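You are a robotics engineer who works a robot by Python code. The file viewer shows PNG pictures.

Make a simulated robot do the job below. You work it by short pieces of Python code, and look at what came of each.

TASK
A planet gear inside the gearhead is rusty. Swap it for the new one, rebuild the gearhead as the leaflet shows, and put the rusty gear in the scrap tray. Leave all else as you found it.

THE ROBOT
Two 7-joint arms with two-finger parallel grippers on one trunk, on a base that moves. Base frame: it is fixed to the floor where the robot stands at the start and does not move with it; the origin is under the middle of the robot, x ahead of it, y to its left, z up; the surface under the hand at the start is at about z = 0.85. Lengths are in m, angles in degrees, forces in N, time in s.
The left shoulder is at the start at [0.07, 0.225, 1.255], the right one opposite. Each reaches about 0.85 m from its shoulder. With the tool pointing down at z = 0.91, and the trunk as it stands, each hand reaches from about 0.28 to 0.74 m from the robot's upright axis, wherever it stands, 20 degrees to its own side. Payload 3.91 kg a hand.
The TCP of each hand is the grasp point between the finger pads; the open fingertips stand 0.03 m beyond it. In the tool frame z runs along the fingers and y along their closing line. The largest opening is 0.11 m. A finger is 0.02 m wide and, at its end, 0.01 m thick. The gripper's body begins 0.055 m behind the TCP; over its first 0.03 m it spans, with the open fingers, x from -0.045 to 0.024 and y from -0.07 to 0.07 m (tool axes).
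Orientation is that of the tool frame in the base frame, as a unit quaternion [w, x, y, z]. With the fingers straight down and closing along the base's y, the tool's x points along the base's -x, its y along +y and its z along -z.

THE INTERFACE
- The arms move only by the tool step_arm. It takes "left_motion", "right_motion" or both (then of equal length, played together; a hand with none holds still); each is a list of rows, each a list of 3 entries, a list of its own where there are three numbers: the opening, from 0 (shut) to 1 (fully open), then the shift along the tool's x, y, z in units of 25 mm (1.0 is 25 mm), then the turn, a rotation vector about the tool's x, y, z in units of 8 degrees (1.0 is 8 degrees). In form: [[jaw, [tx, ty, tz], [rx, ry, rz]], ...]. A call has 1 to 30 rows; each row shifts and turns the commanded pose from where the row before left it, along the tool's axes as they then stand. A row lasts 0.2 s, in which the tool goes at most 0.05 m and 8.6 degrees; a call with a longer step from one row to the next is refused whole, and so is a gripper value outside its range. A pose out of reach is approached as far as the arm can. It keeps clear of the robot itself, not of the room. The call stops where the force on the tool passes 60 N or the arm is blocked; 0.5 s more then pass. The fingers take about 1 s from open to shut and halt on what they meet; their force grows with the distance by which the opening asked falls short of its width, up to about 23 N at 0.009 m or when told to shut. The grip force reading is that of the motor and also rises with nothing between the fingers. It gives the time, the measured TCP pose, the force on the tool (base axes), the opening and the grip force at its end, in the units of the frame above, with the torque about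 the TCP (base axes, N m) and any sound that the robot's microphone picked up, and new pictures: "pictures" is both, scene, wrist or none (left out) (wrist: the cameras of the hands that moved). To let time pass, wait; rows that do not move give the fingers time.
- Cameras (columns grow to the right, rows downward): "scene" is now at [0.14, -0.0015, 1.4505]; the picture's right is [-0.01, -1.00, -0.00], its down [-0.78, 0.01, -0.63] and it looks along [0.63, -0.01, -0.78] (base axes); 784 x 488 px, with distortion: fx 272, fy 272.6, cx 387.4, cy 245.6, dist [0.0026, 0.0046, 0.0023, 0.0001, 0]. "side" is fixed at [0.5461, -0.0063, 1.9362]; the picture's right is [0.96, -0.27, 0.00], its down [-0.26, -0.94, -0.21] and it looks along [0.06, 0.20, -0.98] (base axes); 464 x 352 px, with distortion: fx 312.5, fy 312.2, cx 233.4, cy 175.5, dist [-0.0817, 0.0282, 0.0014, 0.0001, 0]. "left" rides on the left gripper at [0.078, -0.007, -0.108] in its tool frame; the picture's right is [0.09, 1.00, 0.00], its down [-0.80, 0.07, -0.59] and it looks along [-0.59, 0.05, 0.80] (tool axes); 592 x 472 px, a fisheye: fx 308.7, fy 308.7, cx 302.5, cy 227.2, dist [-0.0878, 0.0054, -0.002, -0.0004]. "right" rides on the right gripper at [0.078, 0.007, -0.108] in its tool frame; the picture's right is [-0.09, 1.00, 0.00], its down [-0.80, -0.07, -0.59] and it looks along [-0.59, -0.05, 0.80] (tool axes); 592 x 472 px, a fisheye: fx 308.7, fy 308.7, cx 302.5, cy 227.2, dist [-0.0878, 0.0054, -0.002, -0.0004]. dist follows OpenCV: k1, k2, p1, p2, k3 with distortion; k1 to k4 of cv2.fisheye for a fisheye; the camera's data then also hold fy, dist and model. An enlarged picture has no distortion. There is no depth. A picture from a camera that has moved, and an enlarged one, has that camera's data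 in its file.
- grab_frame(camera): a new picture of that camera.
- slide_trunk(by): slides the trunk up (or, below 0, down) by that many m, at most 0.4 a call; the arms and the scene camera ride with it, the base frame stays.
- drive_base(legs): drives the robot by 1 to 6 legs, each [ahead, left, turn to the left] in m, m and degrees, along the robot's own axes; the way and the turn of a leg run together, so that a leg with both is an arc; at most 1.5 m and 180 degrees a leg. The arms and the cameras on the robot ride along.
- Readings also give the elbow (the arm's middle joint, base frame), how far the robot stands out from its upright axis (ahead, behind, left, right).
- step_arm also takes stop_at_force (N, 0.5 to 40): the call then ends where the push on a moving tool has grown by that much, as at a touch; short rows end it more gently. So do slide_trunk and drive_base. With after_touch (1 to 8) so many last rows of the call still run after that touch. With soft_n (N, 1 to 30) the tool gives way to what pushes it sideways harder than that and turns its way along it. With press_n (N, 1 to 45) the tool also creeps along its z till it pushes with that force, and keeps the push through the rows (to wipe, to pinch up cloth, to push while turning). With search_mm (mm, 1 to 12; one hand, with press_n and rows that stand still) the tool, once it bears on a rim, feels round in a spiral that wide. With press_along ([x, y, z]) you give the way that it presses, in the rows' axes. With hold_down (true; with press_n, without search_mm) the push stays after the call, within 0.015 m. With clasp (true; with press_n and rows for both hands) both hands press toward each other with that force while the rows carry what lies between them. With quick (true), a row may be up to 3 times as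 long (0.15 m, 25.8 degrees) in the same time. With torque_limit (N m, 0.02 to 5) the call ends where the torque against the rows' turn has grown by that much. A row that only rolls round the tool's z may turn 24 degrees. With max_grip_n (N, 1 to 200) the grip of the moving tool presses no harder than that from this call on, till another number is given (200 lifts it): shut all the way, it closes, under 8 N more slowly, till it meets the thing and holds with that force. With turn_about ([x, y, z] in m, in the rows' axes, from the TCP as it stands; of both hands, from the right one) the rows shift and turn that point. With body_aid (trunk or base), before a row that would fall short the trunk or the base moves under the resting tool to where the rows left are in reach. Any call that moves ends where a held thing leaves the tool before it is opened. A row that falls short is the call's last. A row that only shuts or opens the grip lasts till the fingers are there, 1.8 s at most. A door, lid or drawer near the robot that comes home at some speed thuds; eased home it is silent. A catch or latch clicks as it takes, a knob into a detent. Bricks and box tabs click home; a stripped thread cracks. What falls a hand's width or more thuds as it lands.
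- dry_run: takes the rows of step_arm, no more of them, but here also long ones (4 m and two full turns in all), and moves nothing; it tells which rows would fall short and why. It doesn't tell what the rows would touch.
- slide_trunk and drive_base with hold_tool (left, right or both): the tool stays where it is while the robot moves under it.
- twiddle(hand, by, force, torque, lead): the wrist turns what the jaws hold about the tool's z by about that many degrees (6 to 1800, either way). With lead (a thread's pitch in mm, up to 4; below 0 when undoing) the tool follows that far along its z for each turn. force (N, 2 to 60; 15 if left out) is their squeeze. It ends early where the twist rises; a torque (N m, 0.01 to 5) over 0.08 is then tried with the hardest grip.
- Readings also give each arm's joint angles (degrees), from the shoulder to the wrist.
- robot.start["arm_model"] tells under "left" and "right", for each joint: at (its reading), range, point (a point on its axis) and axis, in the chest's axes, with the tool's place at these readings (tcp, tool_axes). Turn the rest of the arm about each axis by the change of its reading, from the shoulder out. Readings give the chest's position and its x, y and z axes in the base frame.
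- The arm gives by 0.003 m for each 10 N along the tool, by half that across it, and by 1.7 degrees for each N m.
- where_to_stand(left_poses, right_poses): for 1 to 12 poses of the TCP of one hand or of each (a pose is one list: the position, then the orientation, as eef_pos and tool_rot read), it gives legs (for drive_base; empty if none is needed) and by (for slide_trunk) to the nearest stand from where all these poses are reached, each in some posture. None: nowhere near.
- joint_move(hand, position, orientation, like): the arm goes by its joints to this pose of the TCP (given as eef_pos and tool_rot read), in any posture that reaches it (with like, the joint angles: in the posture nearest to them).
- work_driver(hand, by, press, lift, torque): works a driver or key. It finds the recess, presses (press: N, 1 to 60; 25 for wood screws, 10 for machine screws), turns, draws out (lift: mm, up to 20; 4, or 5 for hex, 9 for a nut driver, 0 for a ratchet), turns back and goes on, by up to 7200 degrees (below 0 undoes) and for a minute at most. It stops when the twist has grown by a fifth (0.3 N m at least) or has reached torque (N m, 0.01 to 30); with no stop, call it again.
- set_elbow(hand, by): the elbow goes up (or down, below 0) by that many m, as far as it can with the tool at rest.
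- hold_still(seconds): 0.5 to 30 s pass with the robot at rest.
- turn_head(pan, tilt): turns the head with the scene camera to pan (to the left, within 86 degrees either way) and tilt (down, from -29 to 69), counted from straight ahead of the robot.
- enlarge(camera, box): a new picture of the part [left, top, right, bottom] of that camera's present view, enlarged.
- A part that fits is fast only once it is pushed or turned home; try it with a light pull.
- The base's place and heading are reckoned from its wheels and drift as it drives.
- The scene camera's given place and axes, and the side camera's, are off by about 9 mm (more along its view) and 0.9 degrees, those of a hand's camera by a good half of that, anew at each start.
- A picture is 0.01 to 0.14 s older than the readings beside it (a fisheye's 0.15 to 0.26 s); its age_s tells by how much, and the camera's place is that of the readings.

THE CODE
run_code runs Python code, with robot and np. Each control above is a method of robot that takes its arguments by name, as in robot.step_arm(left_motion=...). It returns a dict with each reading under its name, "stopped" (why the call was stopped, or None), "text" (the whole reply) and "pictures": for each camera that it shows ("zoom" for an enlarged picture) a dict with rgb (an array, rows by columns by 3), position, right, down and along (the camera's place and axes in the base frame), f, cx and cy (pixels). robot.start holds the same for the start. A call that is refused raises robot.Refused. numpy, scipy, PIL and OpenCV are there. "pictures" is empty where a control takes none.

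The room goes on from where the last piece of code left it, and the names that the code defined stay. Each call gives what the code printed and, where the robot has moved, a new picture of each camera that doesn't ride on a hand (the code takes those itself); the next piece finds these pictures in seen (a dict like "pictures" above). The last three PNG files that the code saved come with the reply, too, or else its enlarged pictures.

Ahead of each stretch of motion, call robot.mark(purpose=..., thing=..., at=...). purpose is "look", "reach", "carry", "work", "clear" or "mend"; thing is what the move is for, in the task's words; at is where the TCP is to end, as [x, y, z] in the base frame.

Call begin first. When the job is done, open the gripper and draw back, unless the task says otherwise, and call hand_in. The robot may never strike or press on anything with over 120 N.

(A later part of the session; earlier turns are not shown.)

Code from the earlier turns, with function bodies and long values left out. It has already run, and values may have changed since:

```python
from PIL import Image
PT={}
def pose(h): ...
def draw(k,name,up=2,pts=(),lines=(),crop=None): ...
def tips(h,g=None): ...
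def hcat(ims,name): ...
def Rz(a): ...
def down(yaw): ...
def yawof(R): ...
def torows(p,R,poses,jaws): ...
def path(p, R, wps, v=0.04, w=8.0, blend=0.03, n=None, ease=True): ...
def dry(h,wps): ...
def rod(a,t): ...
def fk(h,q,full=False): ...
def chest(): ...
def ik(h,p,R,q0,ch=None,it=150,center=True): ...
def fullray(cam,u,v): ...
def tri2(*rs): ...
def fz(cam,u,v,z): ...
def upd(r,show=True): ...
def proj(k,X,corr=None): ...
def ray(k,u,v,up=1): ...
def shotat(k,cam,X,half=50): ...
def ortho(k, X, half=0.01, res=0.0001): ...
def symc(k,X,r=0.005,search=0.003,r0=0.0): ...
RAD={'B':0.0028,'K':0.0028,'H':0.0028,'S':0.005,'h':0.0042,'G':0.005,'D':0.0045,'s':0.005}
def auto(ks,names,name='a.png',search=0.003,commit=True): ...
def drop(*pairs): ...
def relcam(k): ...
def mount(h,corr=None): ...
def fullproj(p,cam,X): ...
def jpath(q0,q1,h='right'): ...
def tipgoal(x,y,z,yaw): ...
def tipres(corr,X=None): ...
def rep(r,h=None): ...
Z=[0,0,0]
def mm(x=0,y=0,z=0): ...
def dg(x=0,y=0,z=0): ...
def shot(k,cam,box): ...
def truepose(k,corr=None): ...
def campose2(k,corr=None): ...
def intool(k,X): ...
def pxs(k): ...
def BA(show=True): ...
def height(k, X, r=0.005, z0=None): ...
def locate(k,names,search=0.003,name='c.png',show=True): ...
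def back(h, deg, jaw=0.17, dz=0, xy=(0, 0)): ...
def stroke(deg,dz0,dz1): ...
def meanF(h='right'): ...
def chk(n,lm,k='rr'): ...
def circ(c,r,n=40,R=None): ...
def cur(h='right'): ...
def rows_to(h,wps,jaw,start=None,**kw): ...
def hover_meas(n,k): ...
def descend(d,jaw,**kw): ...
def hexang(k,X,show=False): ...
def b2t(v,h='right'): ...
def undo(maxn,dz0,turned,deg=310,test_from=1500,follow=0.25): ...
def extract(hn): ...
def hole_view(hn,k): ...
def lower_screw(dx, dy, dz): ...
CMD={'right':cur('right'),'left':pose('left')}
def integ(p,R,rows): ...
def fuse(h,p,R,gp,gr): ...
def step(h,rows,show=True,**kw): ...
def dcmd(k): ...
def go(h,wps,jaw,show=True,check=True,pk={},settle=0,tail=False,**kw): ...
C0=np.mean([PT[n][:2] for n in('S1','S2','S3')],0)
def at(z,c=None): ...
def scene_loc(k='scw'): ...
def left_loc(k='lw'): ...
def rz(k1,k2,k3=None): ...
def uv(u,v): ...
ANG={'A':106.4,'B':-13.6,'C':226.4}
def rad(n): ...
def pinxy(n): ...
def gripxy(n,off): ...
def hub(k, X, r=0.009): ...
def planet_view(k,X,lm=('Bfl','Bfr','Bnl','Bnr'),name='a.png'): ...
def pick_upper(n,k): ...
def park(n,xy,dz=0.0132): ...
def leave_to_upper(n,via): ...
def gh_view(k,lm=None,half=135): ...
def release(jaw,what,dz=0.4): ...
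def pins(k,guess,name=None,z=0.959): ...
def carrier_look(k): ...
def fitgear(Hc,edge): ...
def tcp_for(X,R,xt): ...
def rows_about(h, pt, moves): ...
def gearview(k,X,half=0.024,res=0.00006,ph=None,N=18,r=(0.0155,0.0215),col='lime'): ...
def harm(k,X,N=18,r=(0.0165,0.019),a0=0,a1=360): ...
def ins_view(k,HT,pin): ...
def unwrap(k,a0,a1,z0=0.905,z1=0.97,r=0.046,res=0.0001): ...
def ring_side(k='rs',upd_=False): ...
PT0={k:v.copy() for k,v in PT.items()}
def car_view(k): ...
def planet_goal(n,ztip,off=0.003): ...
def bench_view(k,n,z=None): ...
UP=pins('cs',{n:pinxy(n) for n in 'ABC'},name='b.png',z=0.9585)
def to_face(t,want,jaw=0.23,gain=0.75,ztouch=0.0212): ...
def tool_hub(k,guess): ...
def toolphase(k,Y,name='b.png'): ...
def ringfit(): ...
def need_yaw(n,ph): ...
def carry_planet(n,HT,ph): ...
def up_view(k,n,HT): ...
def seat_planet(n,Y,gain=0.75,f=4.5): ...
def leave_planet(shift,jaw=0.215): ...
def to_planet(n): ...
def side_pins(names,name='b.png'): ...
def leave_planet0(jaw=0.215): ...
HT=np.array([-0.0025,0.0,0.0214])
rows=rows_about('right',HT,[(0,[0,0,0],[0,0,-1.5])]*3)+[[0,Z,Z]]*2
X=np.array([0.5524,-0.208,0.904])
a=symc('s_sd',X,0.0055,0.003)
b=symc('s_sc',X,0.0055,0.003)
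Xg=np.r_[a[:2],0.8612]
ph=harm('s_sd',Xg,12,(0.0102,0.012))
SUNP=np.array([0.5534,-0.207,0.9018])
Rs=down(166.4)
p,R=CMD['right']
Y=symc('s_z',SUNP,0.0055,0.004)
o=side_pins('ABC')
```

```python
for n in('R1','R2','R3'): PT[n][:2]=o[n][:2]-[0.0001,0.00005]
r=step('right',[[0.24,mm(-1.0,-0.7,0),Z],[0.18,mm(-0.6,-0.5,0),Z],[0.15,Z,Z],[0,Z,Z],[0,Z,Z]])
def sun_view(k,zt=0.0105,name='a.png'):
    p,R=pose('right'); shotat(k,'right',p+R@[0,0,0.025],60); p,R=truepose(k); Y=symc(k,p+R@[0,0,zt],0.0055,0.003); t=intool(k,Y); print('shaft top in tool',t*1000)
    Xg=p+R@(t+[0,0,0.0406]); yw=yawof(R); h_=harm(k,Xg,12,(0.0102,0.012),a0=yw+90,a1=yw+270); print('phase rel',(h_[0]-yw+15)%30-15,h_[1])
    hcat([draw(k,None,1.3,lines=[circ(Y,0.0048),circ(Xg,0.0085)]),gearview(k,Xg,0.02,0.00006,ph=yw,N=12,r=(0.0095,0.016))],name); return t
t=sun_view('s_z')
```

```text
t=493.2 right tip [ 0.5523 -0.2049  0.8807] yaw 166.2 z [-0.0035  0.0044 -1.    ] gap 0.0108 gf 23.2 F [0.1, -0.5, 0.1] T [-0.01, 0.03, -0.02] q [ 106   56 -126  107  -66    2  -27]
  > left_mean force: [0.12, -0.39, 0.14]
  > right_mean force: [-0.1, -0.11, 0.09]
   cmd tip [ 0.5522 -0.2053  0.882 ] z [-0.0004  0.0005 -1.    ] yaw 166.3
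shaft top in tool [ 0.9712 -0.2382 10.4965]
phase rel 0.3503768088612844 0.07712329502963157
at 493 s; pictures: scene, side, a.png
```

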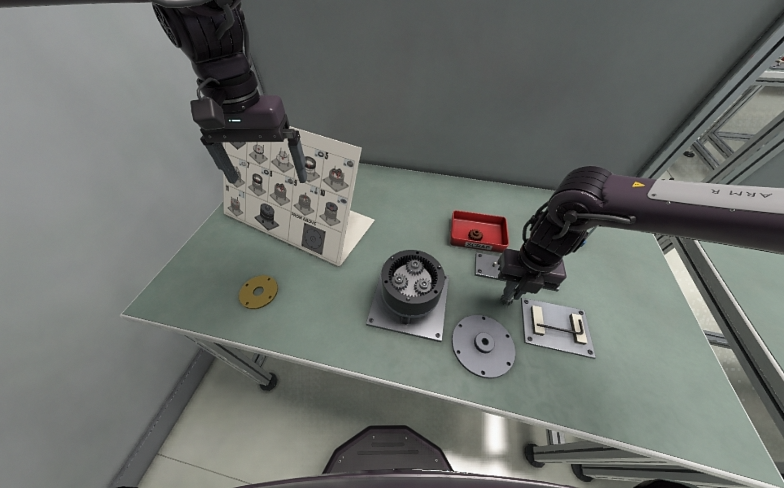

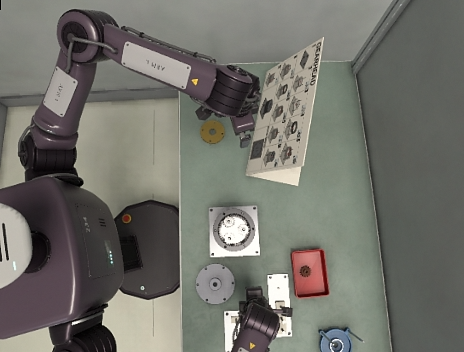

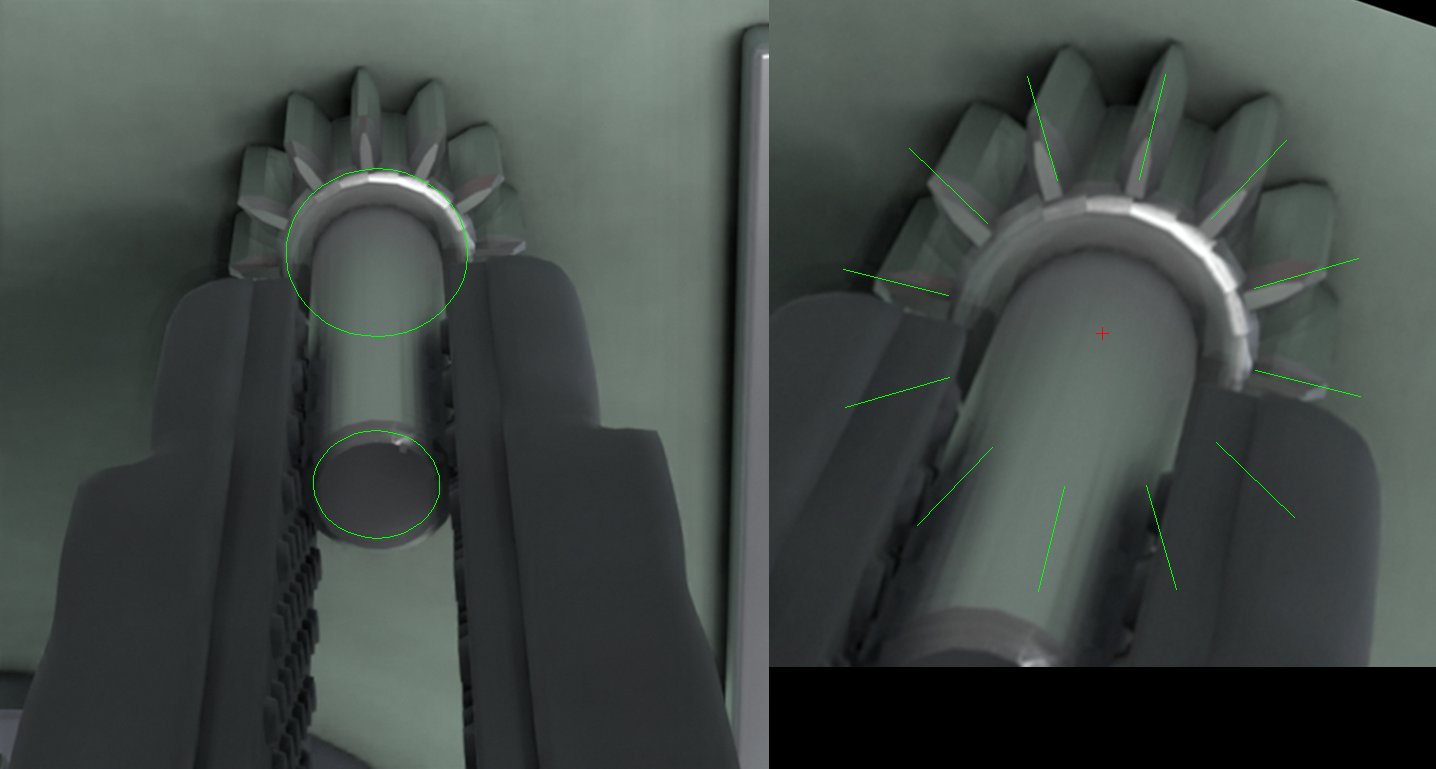

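```python
STt=np.array([0.0002,-0.0001,0.0625]); CS=C0+np.array([-0.00045,0.0002]); Rs2=down(165.2)
q=tcp_for(np.r_[CS,0.9565],Rs2,STt); print(q)
robot.mark(purpose='carry',thing='input sun gear',at=[q[0],q[1],1.003])
p,R=CMD['right']
go('right',[(np.r_[p[:2],0.99],R),(np.array([p[0],p[1]+0.07,1.05]),R),(np.array([q[0],q[1]-0.01,1.055]),Rs2),(q,Rs2)],0,pk=dict(v=0.032),tail=True,settle=2)
def sun_loc():
    gh_view('s_w'); p,R=truepose('s_w'); X=p+R@STt; print('sun bottom',X,'vs target',(X[:2]-CS)*1000,'yaw',yawof(R)); return X
X=sun_loc(); t=sun_view('s_z')
```

```text
[0.5566 0.0255 1.019 ]
t=497.8 right tip [0.5564 0.0278 0.9875] yaw 165.2 z [ 0.0003  0.002  -1.    ] gap 0.0108 gf 23.0 F [0.4, -0.4, -1.1] T [-0.01, 0.02, 0.0] q [ 117   19 -116  104  -67   20    9]
  > left_mean force: [0.03, -0.03, -0.25]
  > right_mean force: [0.08, -0.38, -0.93]
   cmd tip [0.5566 0.0257 0.9889] z [ 0.      0.0002 -1.    ] yaw 165.2
locate s_w corr [-0.6 -0.3  0.2] [ 0.01  0.05 -0.05] R1:0.1 R2:0.5 R3:0.7 T3:0.3 Bfr:0.3 Bfl:0.1 tip [0.5558 0.0274 0.9877] z [-0.0006  0.0022 -1.    ]
true-cmd (tip) mm [-0.8  1.7 -1.1] rot [ 0.11  0.04 -0.06]
sun bottom [0.556  0.0275 0.9552] vs target [-0.8434  1.9599] yaw 165.13520907496152
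shaft top in tool [-0.0128 -0.0483 10.5001]
phase rel 1.4376802040213192 0.07118199196321409
at 498 s; pictures: scene, side, a.png
```

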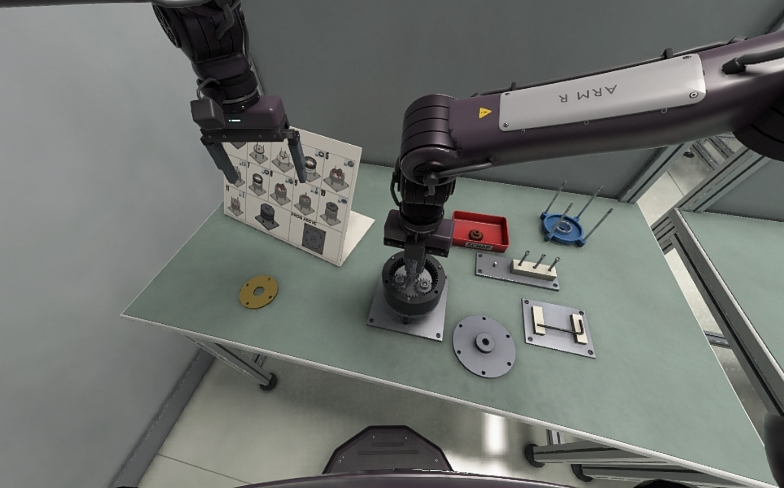

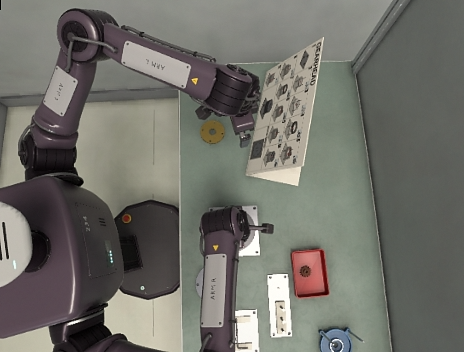

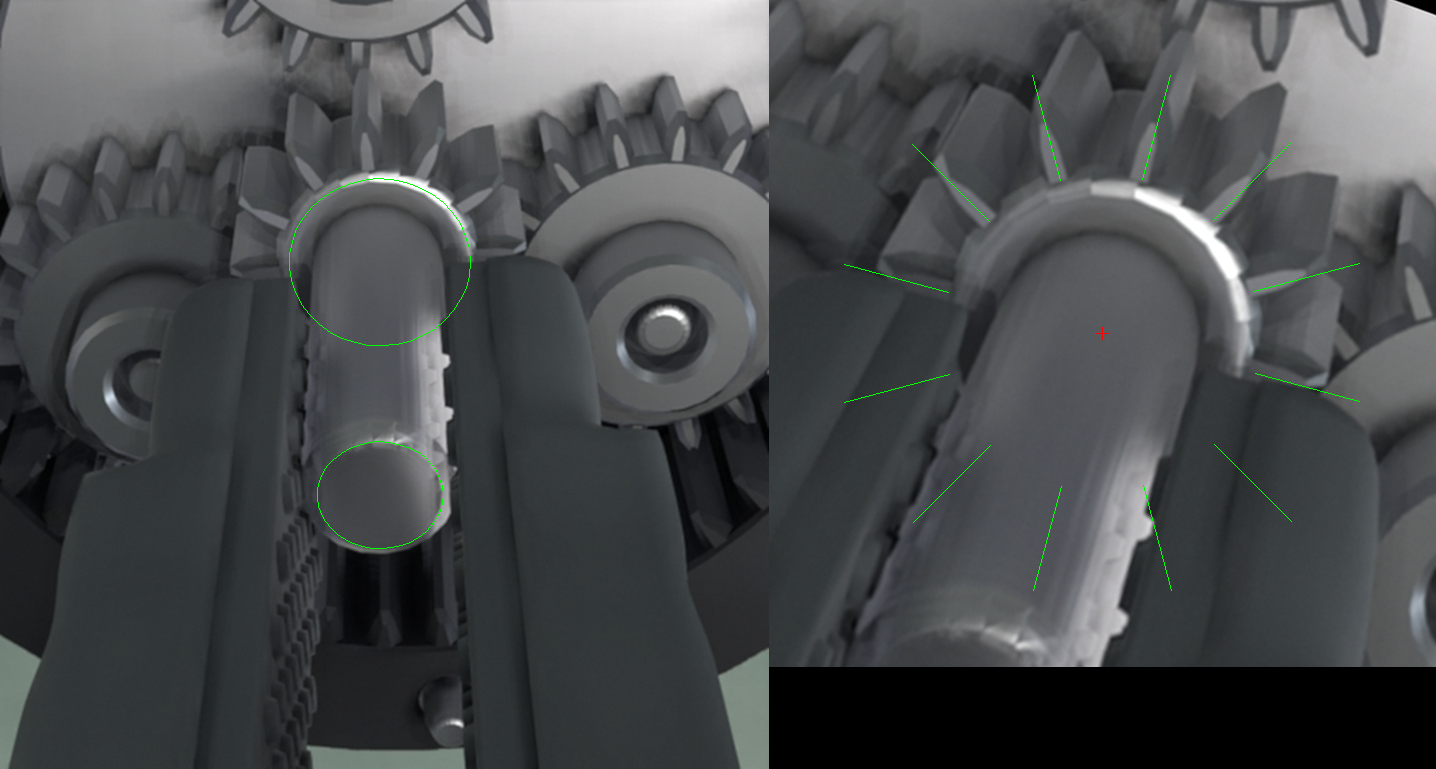

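```python
p,R=CMD['right']; d=R.T@np.r_[(CS-X[:2])*1000*0.75,0]
rows=[[0,mm(d[0]*.6,d[1]*.6,0.2),Z],[0,mm(d[0]*.4,d[1]*.4,0.4),Z],[0,mm(z=0.8),Z]]+[[0,mm(z=1.2),Z]]*4+[[0,mm(z=1.6),Z]]*4+[[0,mm(z=1.3),Z]]*4+[[0,Z,Z]]
r=step('right',rows,stop_at_force=4)
X=sun_loc(); t=sun_view('s_z')
```

```text
t=499.9 right tip [0.5584 0.0237 0.9834] yaw 165.2 z [ 0.0003  0.002  -1.    ] gap 0.0108 gf 23.3 F [0.3, -0.4, -0.9] T [-0.03, 0.02, -0.02] q [ 116   20 -117  104  -67   20    8]
  > stopped in row 8 (right hand): the force on the tool changed by as much as was asked; the commanded pose now lies on the row's line, as far along as the tool got
   cmd tip [0.5572 0.0242 0.9834] z [ 0.      0.0002 -1.    ] yaw 165.2
locate s_w corr [-1.3 -0.4  0.7] [ 0.02  0.07 -0.08] R1:0.3 R2:0.9 R3:1.0 T3:0.2 Bfr:0.2 Bfl:0.1 tip [0.557  0.0233 0.9841] z [-0.001   0.0023 -1.    ]
true-cmd (tip) mm [-0.2 -1.   0.7] rot [ 0.12  0.06 -0.09]
sun bottom [0.5572 0.0234 0.9516] vs target [ 0.3803 -2.2003] yaw 165.1040991395271
shaft top in tool [ 0.203  -0.2092 10.5001]
phase rel 0.24904060090298685 0.08068800668340596
at 500 s; pictures: scene, side, a.png
```

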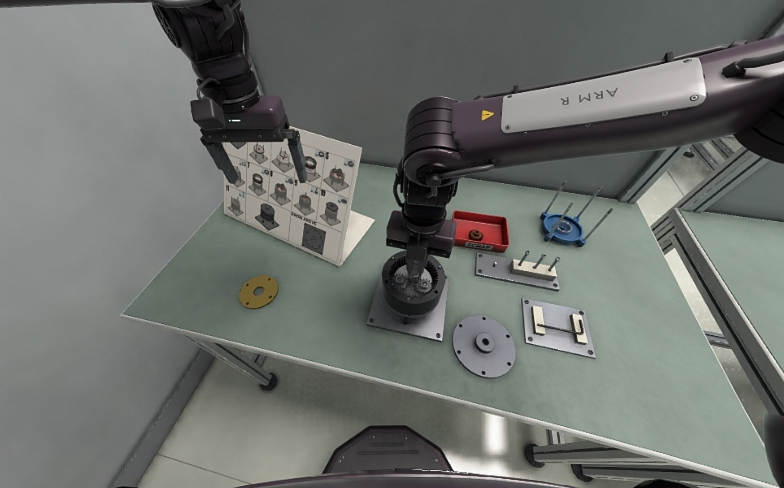

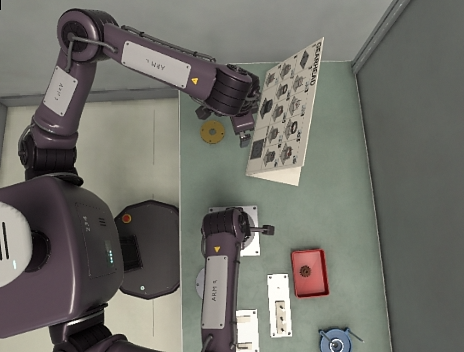

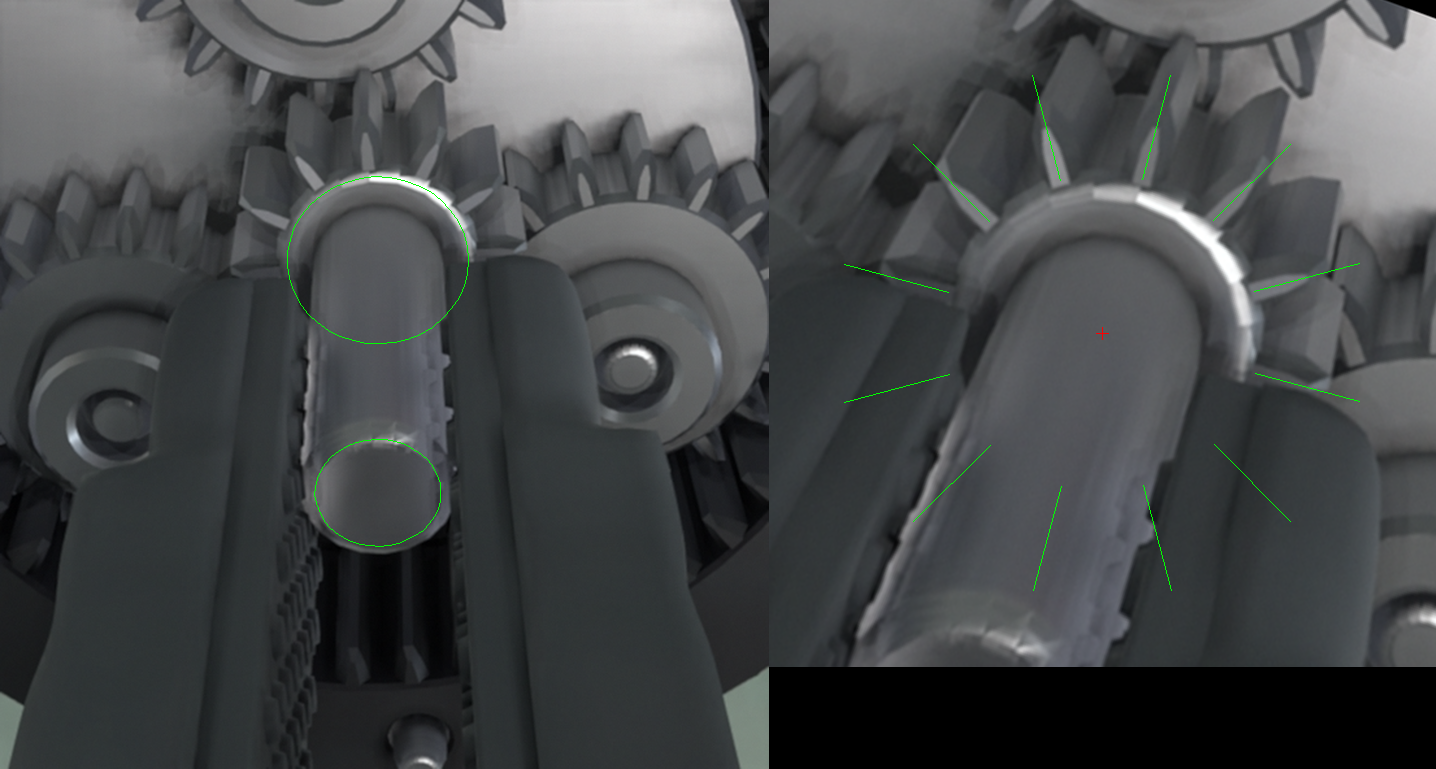

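```python
p,R=CMD['right']; d=R.T@np.r_[(CS-X[:2])*1000*0.7,0]
r=step('right',[[0,mm(d[0]*.5,d[1]*.5,-0.3),Z],[0,mm(d[0]*.5,d[1]*.5,0),Z],[0,Z,Z],[0,Z,Z],[0,Z,Z]],stop_at_force=5)
X=sun_loc(); t=sun_view('s_z')
```

```text
t=501.1 right tip [0.5567 0.0269 0.9838] yaw 165.2 z [ 0. -0. -1.] gap 0.0108 gf 23.3 F [0.0, -1.0, -0.9] T [0.04, 0.05, 0.02] q [ 116   19 -116  104  -67   20    8]
  > left_mean force: [-0.23, 0.13, -0.1]
  > right_mean force: [0.28, -0.08, -0.96]
   cmd tip [0.557  0.0259 0.9837] z [ 0.      0.0002 -1.    ] yaw 165.2
locate s_w corr [-0.2 -0.4 -0.3] [ 0.07  0.06 -0.03] R1:0.2 R2:0.6 R3:0.3 T3:0.3 Bfr:0.6 Bfl:0.2 tip [0.5564 0.0265 0.9835] z [-0.0011  0.0011 -1.    ]
true-cmd (tip) mm [-0.5  0.6 -0.2] rot [ 0.05  0.06 -0.04]
sun bottom [0.5566 0.0266 0.951 ] vs target [-0.2115  0.9983] yaw 165.1537088423051
shaft top in tool [-0.0128 -0.0483 10.5001]
phase rel 1.1344738901446192 0.07393595244178142
at 501 s; pictures: scene, side, a.png
```

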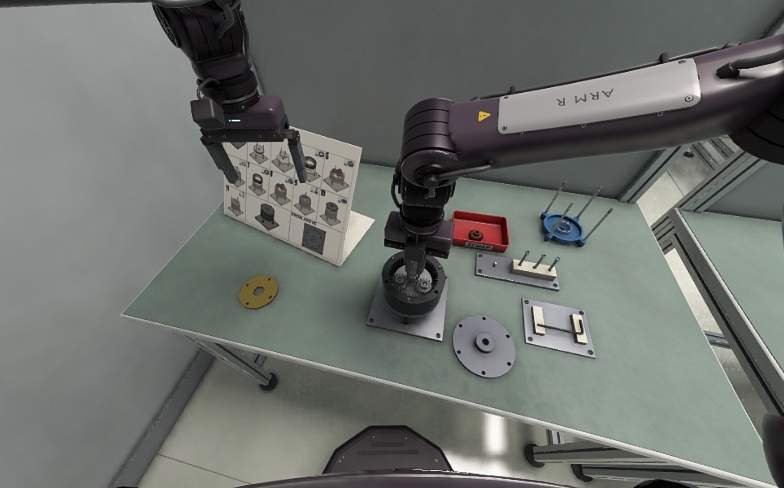

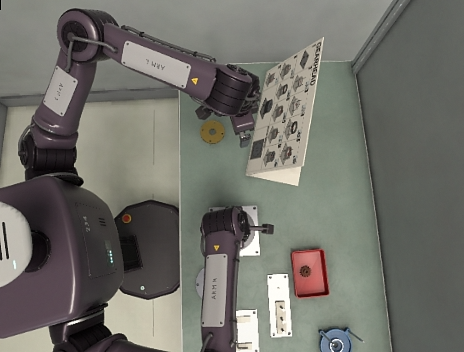

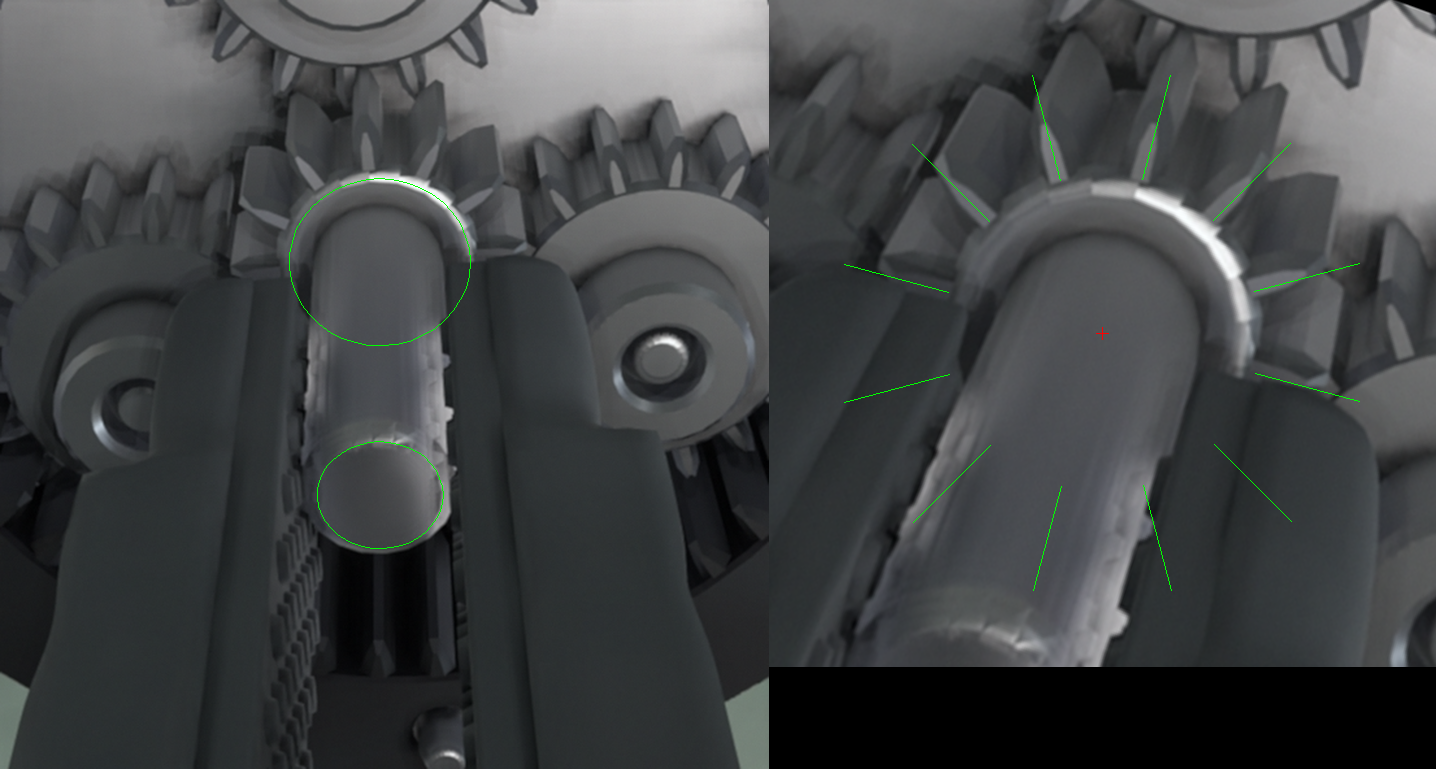

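```python
rows=[[0,mm(z=1.0),Z]]*4+[[0,mm(z=1.5),Z]]*7+[[0,Z,Z]]
r=step('right',rows,stop_at_force=5)
X=sun_loc(); t=sun_view('s_z')
```

```text
t=504.0 right tip [0.5582 0.0256 0.9723] yaw 165.2 z [-0.0017  0.0022 -1.    ] gap 0.0108 gf 22.9 F [1.3, 0.7, -1.4] T [0.02, 0.03, 0.04] q [ 115   19 -117  104  -66   18    8]
  > stopped in row 12 (right hand): the force on the tool changed by as much as was asked; the commanded pose now lies on the row's line, as far along as the tool got
   cmd tip [0.557  0.0259 0.9723] z [ 0.      0.0002 -1.    ] yaw 165.2
locate s_w corr [-1.4  0.3  0.1] [ 0.01  0.04 -0.04] R1:0.2 R2:0.5 R3:0.6 T3:0.6 Bfr:0.2 Bfl:0.1 tip [0.5569 0.0258 0.9724] z [-0.0024  0.0025 -1.    ]
true-cmd (tip) mm [-0.1 -0.   0.1] rot [ 0.13  0.14 -0.05]
sun bottom [0.557  0.026  0.9399] vs target [0.1685 0.3812] yaw 165.14159624806425
shaft top in tool [ 0.2515 -0.2219 10.4997]
phase rel 0.004891324472424685 0.09944071049844812
at 504 s; pictures: scene, side, a.png
```

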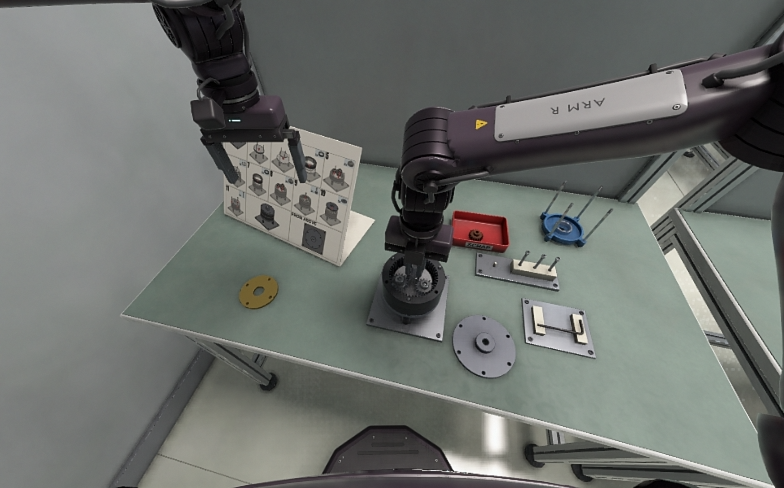

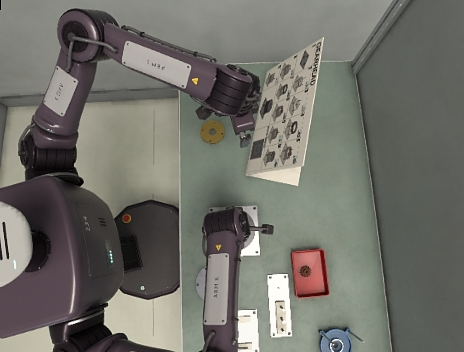

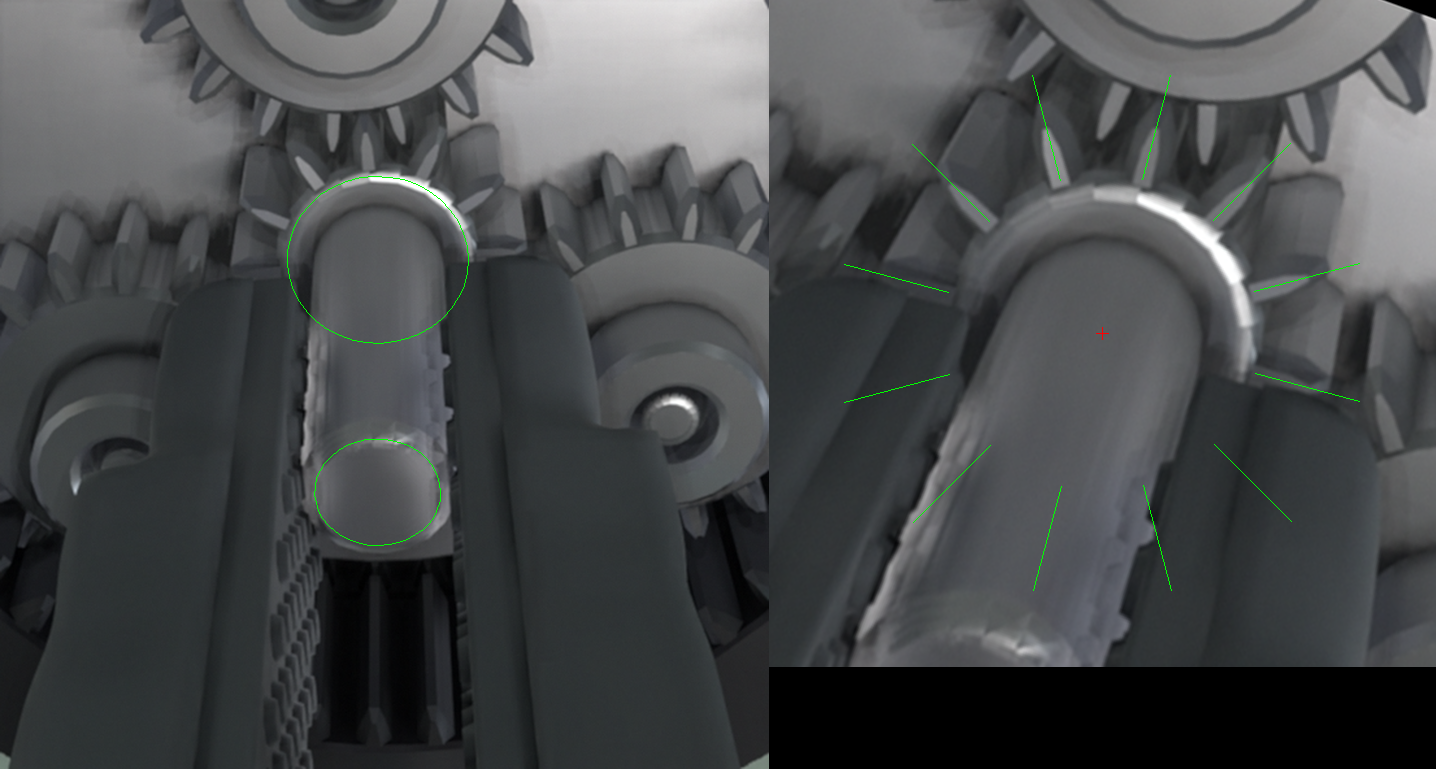

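```python
z1=robot.enlarge(camera='scene',box=[215,120,375,270])['pictures']['zoom']['rgb']; Image.fromarray(z1).resize((z1.shape[1]*2,z1.shape[0]*2),Image.LANCZOS).save('a.png')
z2=robot.enlarge(camera='side',box=[235,30,335,190])['pictures']['zoom']['rgb']; Image.fromarray(z2).rotate(90,expand=True).resize((z2.shape[0]*3,z2.shape[1]*3),Image.LANCZOS).save('b.png')
z3=robot.grab_frame(camera='left')['pictures']['left']['rgb']; Image.fromarray(z3).resize((1184,944),Image.LANCZOS).save('c.png')
```

```text
at 504 s; pictures: a.png, b.png, c.png
```

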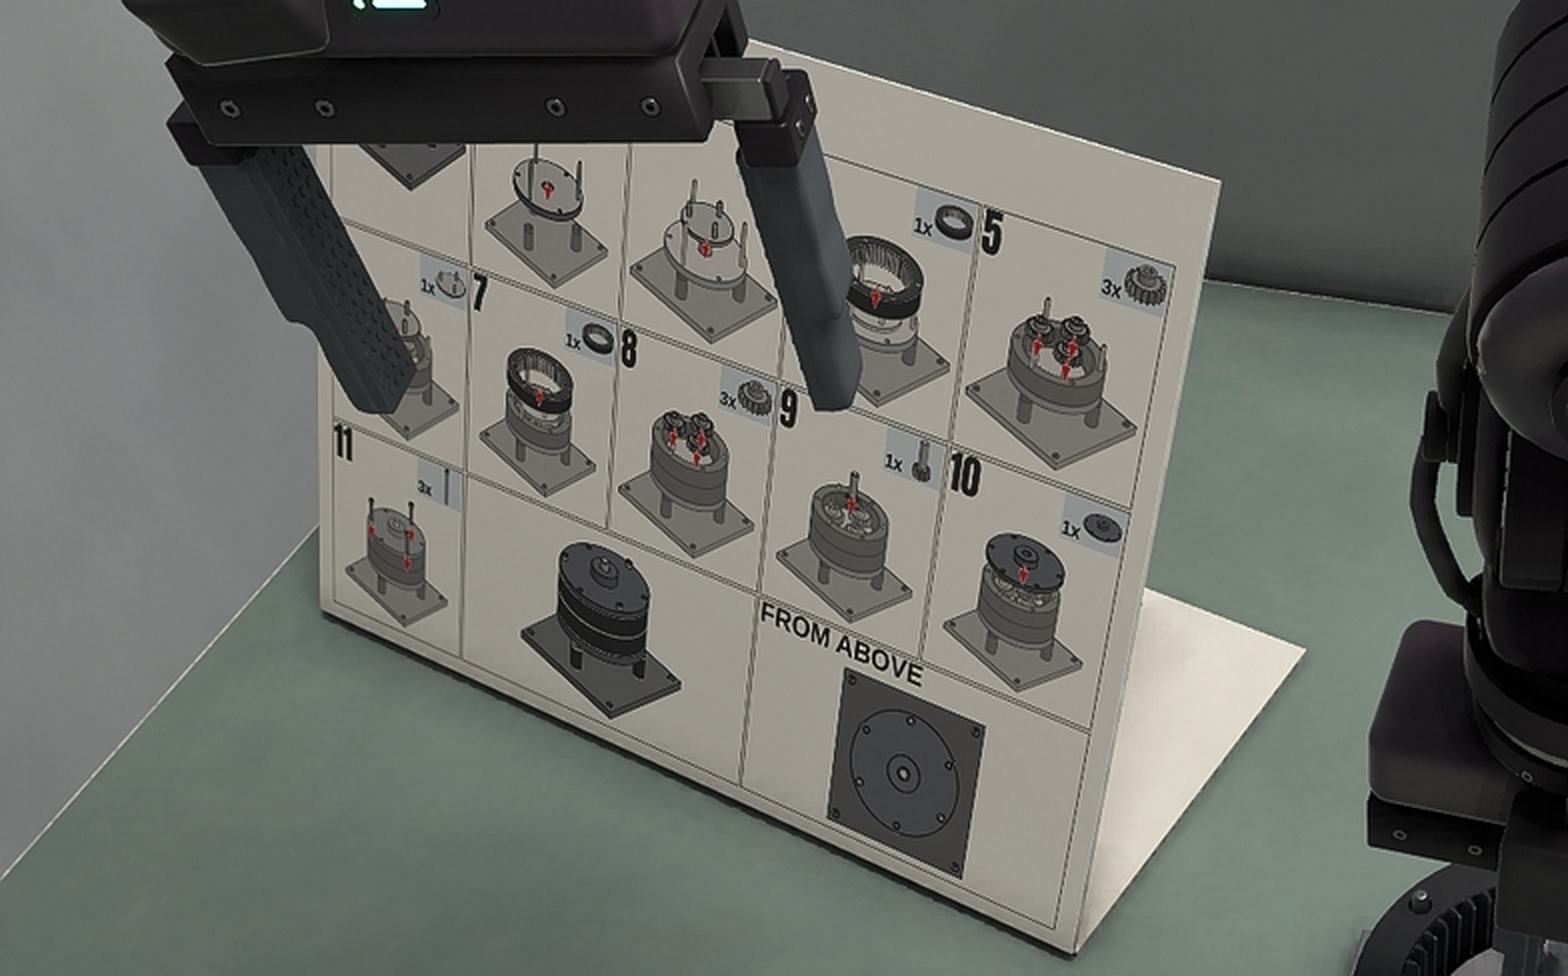

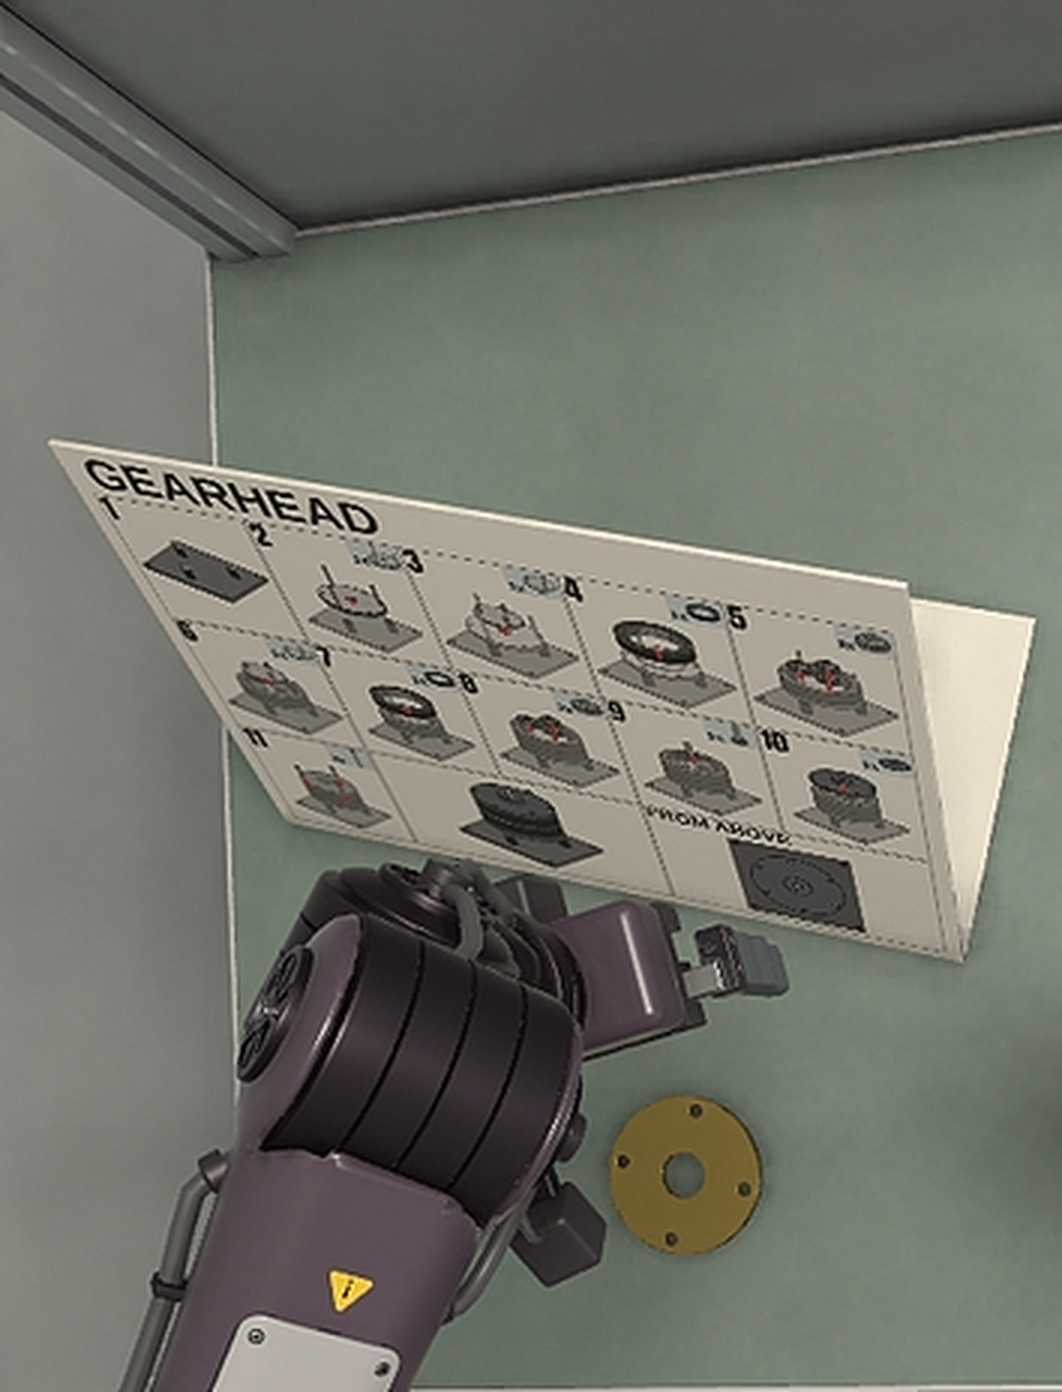

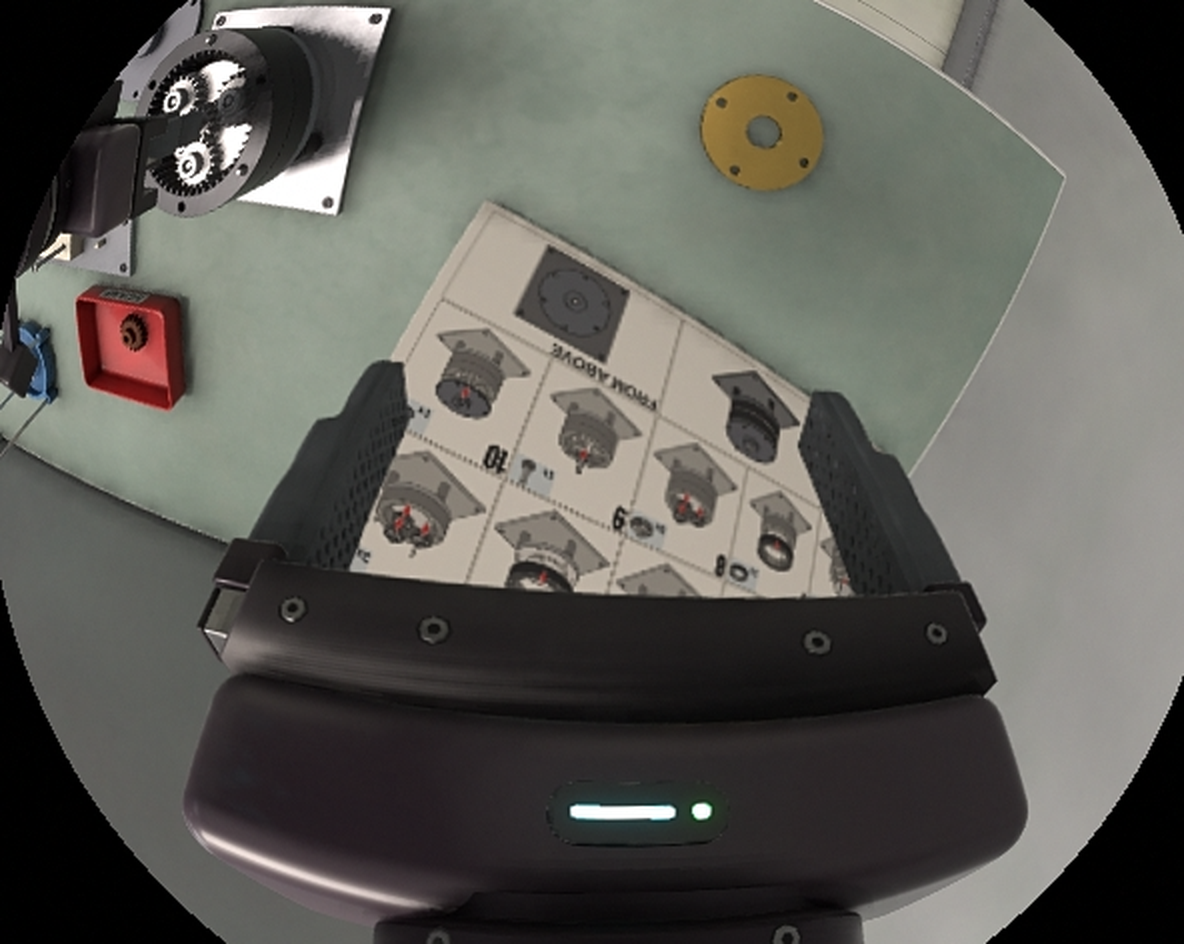

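```python
scene_loc(); CV=np.array([0.45,-0.125]); shotat('v_sc','scene',np.r_[CV,0.8575],50)
HA=[106.4+60*i for i in range(6)]
def cover_fit(k,c,z,yaw0=0,use=range(6),name='a.png',search=0.004):
    G_=np.array([c+0.05825*np.array([np.cos(np.radians(HA[i]+yaw0)),np.sin(np.radians(HA[i]+yaw0))]) for i in use])
    M=np.array([symc(k,np.r_[g,z],0.005,search)[:2] for g in G_])
    ok=np.ones(len(M),bool)
    for it in range(3):
        a=G_[ok]-G_[ok].mean(0); b=M[ok]-M[ok].mean(0); th=np.arctan2((a[:,0]*b[:,1]-a[:,1]*b[:,0]).sum(),(a*b).sum())
        Rr=np.array([[np.cos(th),-np.sin(th)],[np.sin(th),np.cos(th)]]); tr=M[ok].mean(0)-Rr@G_[ok].mean(0)
        e=np.linalg.norm(G_@Rr.T+tr-M,axis=1)
        if (e*ok).max()>0.0008 and ok.sum()>2: ok[np.argmax(e*ok)]=False
    cc=Rr@c+tr; sc=np.sqrt((b**2).sum()/(a**2).sum())
    print('cover centre',cc,'rot %.2f'%(yaw0+np.degrees(th)),'scale %.4f'%sc,'res',(e*1000).round(1))
    if name: draw(k,name,1.6,lines=[circ(np.r_[m,z],0.0045) for m in M]+[circ(np.r_[cc,z+0.013],0.0075),circ(np.r_[cc,z+0.013],0.02)])
    return cc,yaw0+np.degrees(th)
CV,cvr=cover_fit('v_sc',CV,0.8575)
```

```text
locate scw corr [-0.2 -0.  -0.1] [-0.01  0.04  0.05] Bnl:0.3 Bnr:0.2 Hnl:0.2 Hfl:0.3 Hnr:0.1 Kfl:0.1
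cover centre [ 0.449  -0.1245] rot 0.09 scale 0.9990 res [0.1 0.2 0.  0.2 0.5 0.1]
at 504 s; pictures: a.png
```

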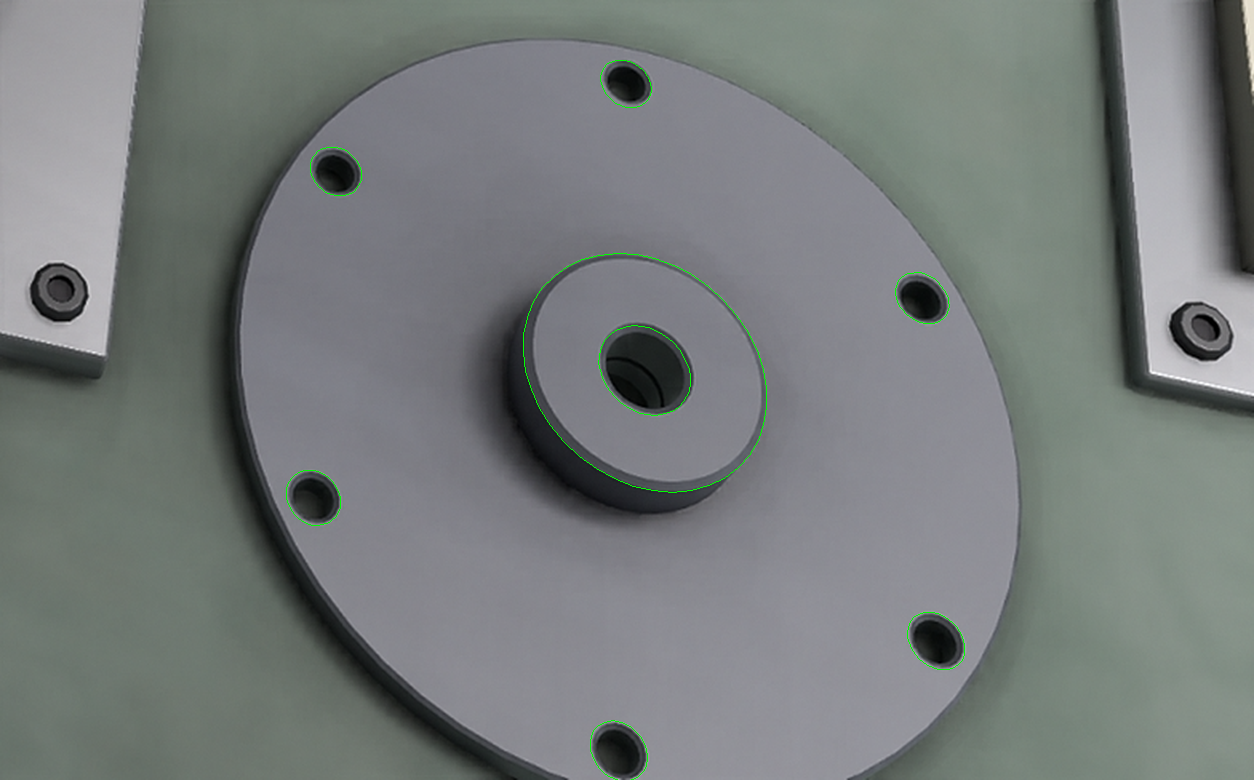

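```python
p,R=CMD['right']; robot.mark(purpose='clear',thing='input sun gear',at=[p[0],p[1],1.045])
step('right',[[0.24,mm(z=0.2),Z],[0.24,mm(z=-2),Z]],show=False)
p,R=CMD['right']; robot.mark(purpose='reach',thing='cover',at=[CV[0],CV[1],0.8888])
go('right',[(np.r_[p[:2],1.06],R),(np.array([0.47,-0.095,1.03]),Rs),(np.r_[CV,0.95],Rs),tipgoal(*CV,0.861,166.4)],([0,0.25,0.7,1],[0.24,0.24,0.5,0.5]),tail=True,settle=2)
shotat('v_w','right',np.r_[CV,0.8575],140); cc,rr=cover_fit('v_w',CV,0.8575,use=[0,3,4,5]); t=intool('v_w',np.r_[cc,0.8575]); print(t*1000)
shotat('cs','side',at(0.959),30); gearview('cs',at(0.9525),0.068,0.00012).save('b.png'); o=ring_side()
SH=symc('cs',np.r_[CS,0.9925],0.0055,0.003); print('shaft',SH,(SH[:2]-C0)*1000)
```

```text
t=508.8 right tip [ 0.4491 -0.1244  0.861 ] yaw 166.4 z [ 0. -0. -1.] gap 0.0553 gf 0.1 F [0.2, -0.6, 0.3] T [-0.01, -0.02, -0.01] q [ 100   53 -123  127  -66  -10   -6]
  > left_mean force: [0.15, -0.07, -0.45]
  > right_mean force: [0.21, -0.4, 0.09]
   cmd tip [ 0.449  -0.1245  0.861 ] z [-0. -0. -1.] yaw 166.4
cover centre [ 0.4485 -0.1271] rot 2.86 scale 0.9997 res [0.  2.8 0.  3. ]
[ 0.0118  2.7827 33.5   ]
R1 [0.1  0.05]; R2 [0.1  0.05]; R3 [0.1  0.05]; T1 [-0.1  -0.15]; T2 [0.   0.15]; T3 [ 0.25 -0.1 ]; 
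shaft [0.5587 0.0254 0.9925] [1.45 0.05]
at 509 s; pictures: scene, side, a.png, b.png
```

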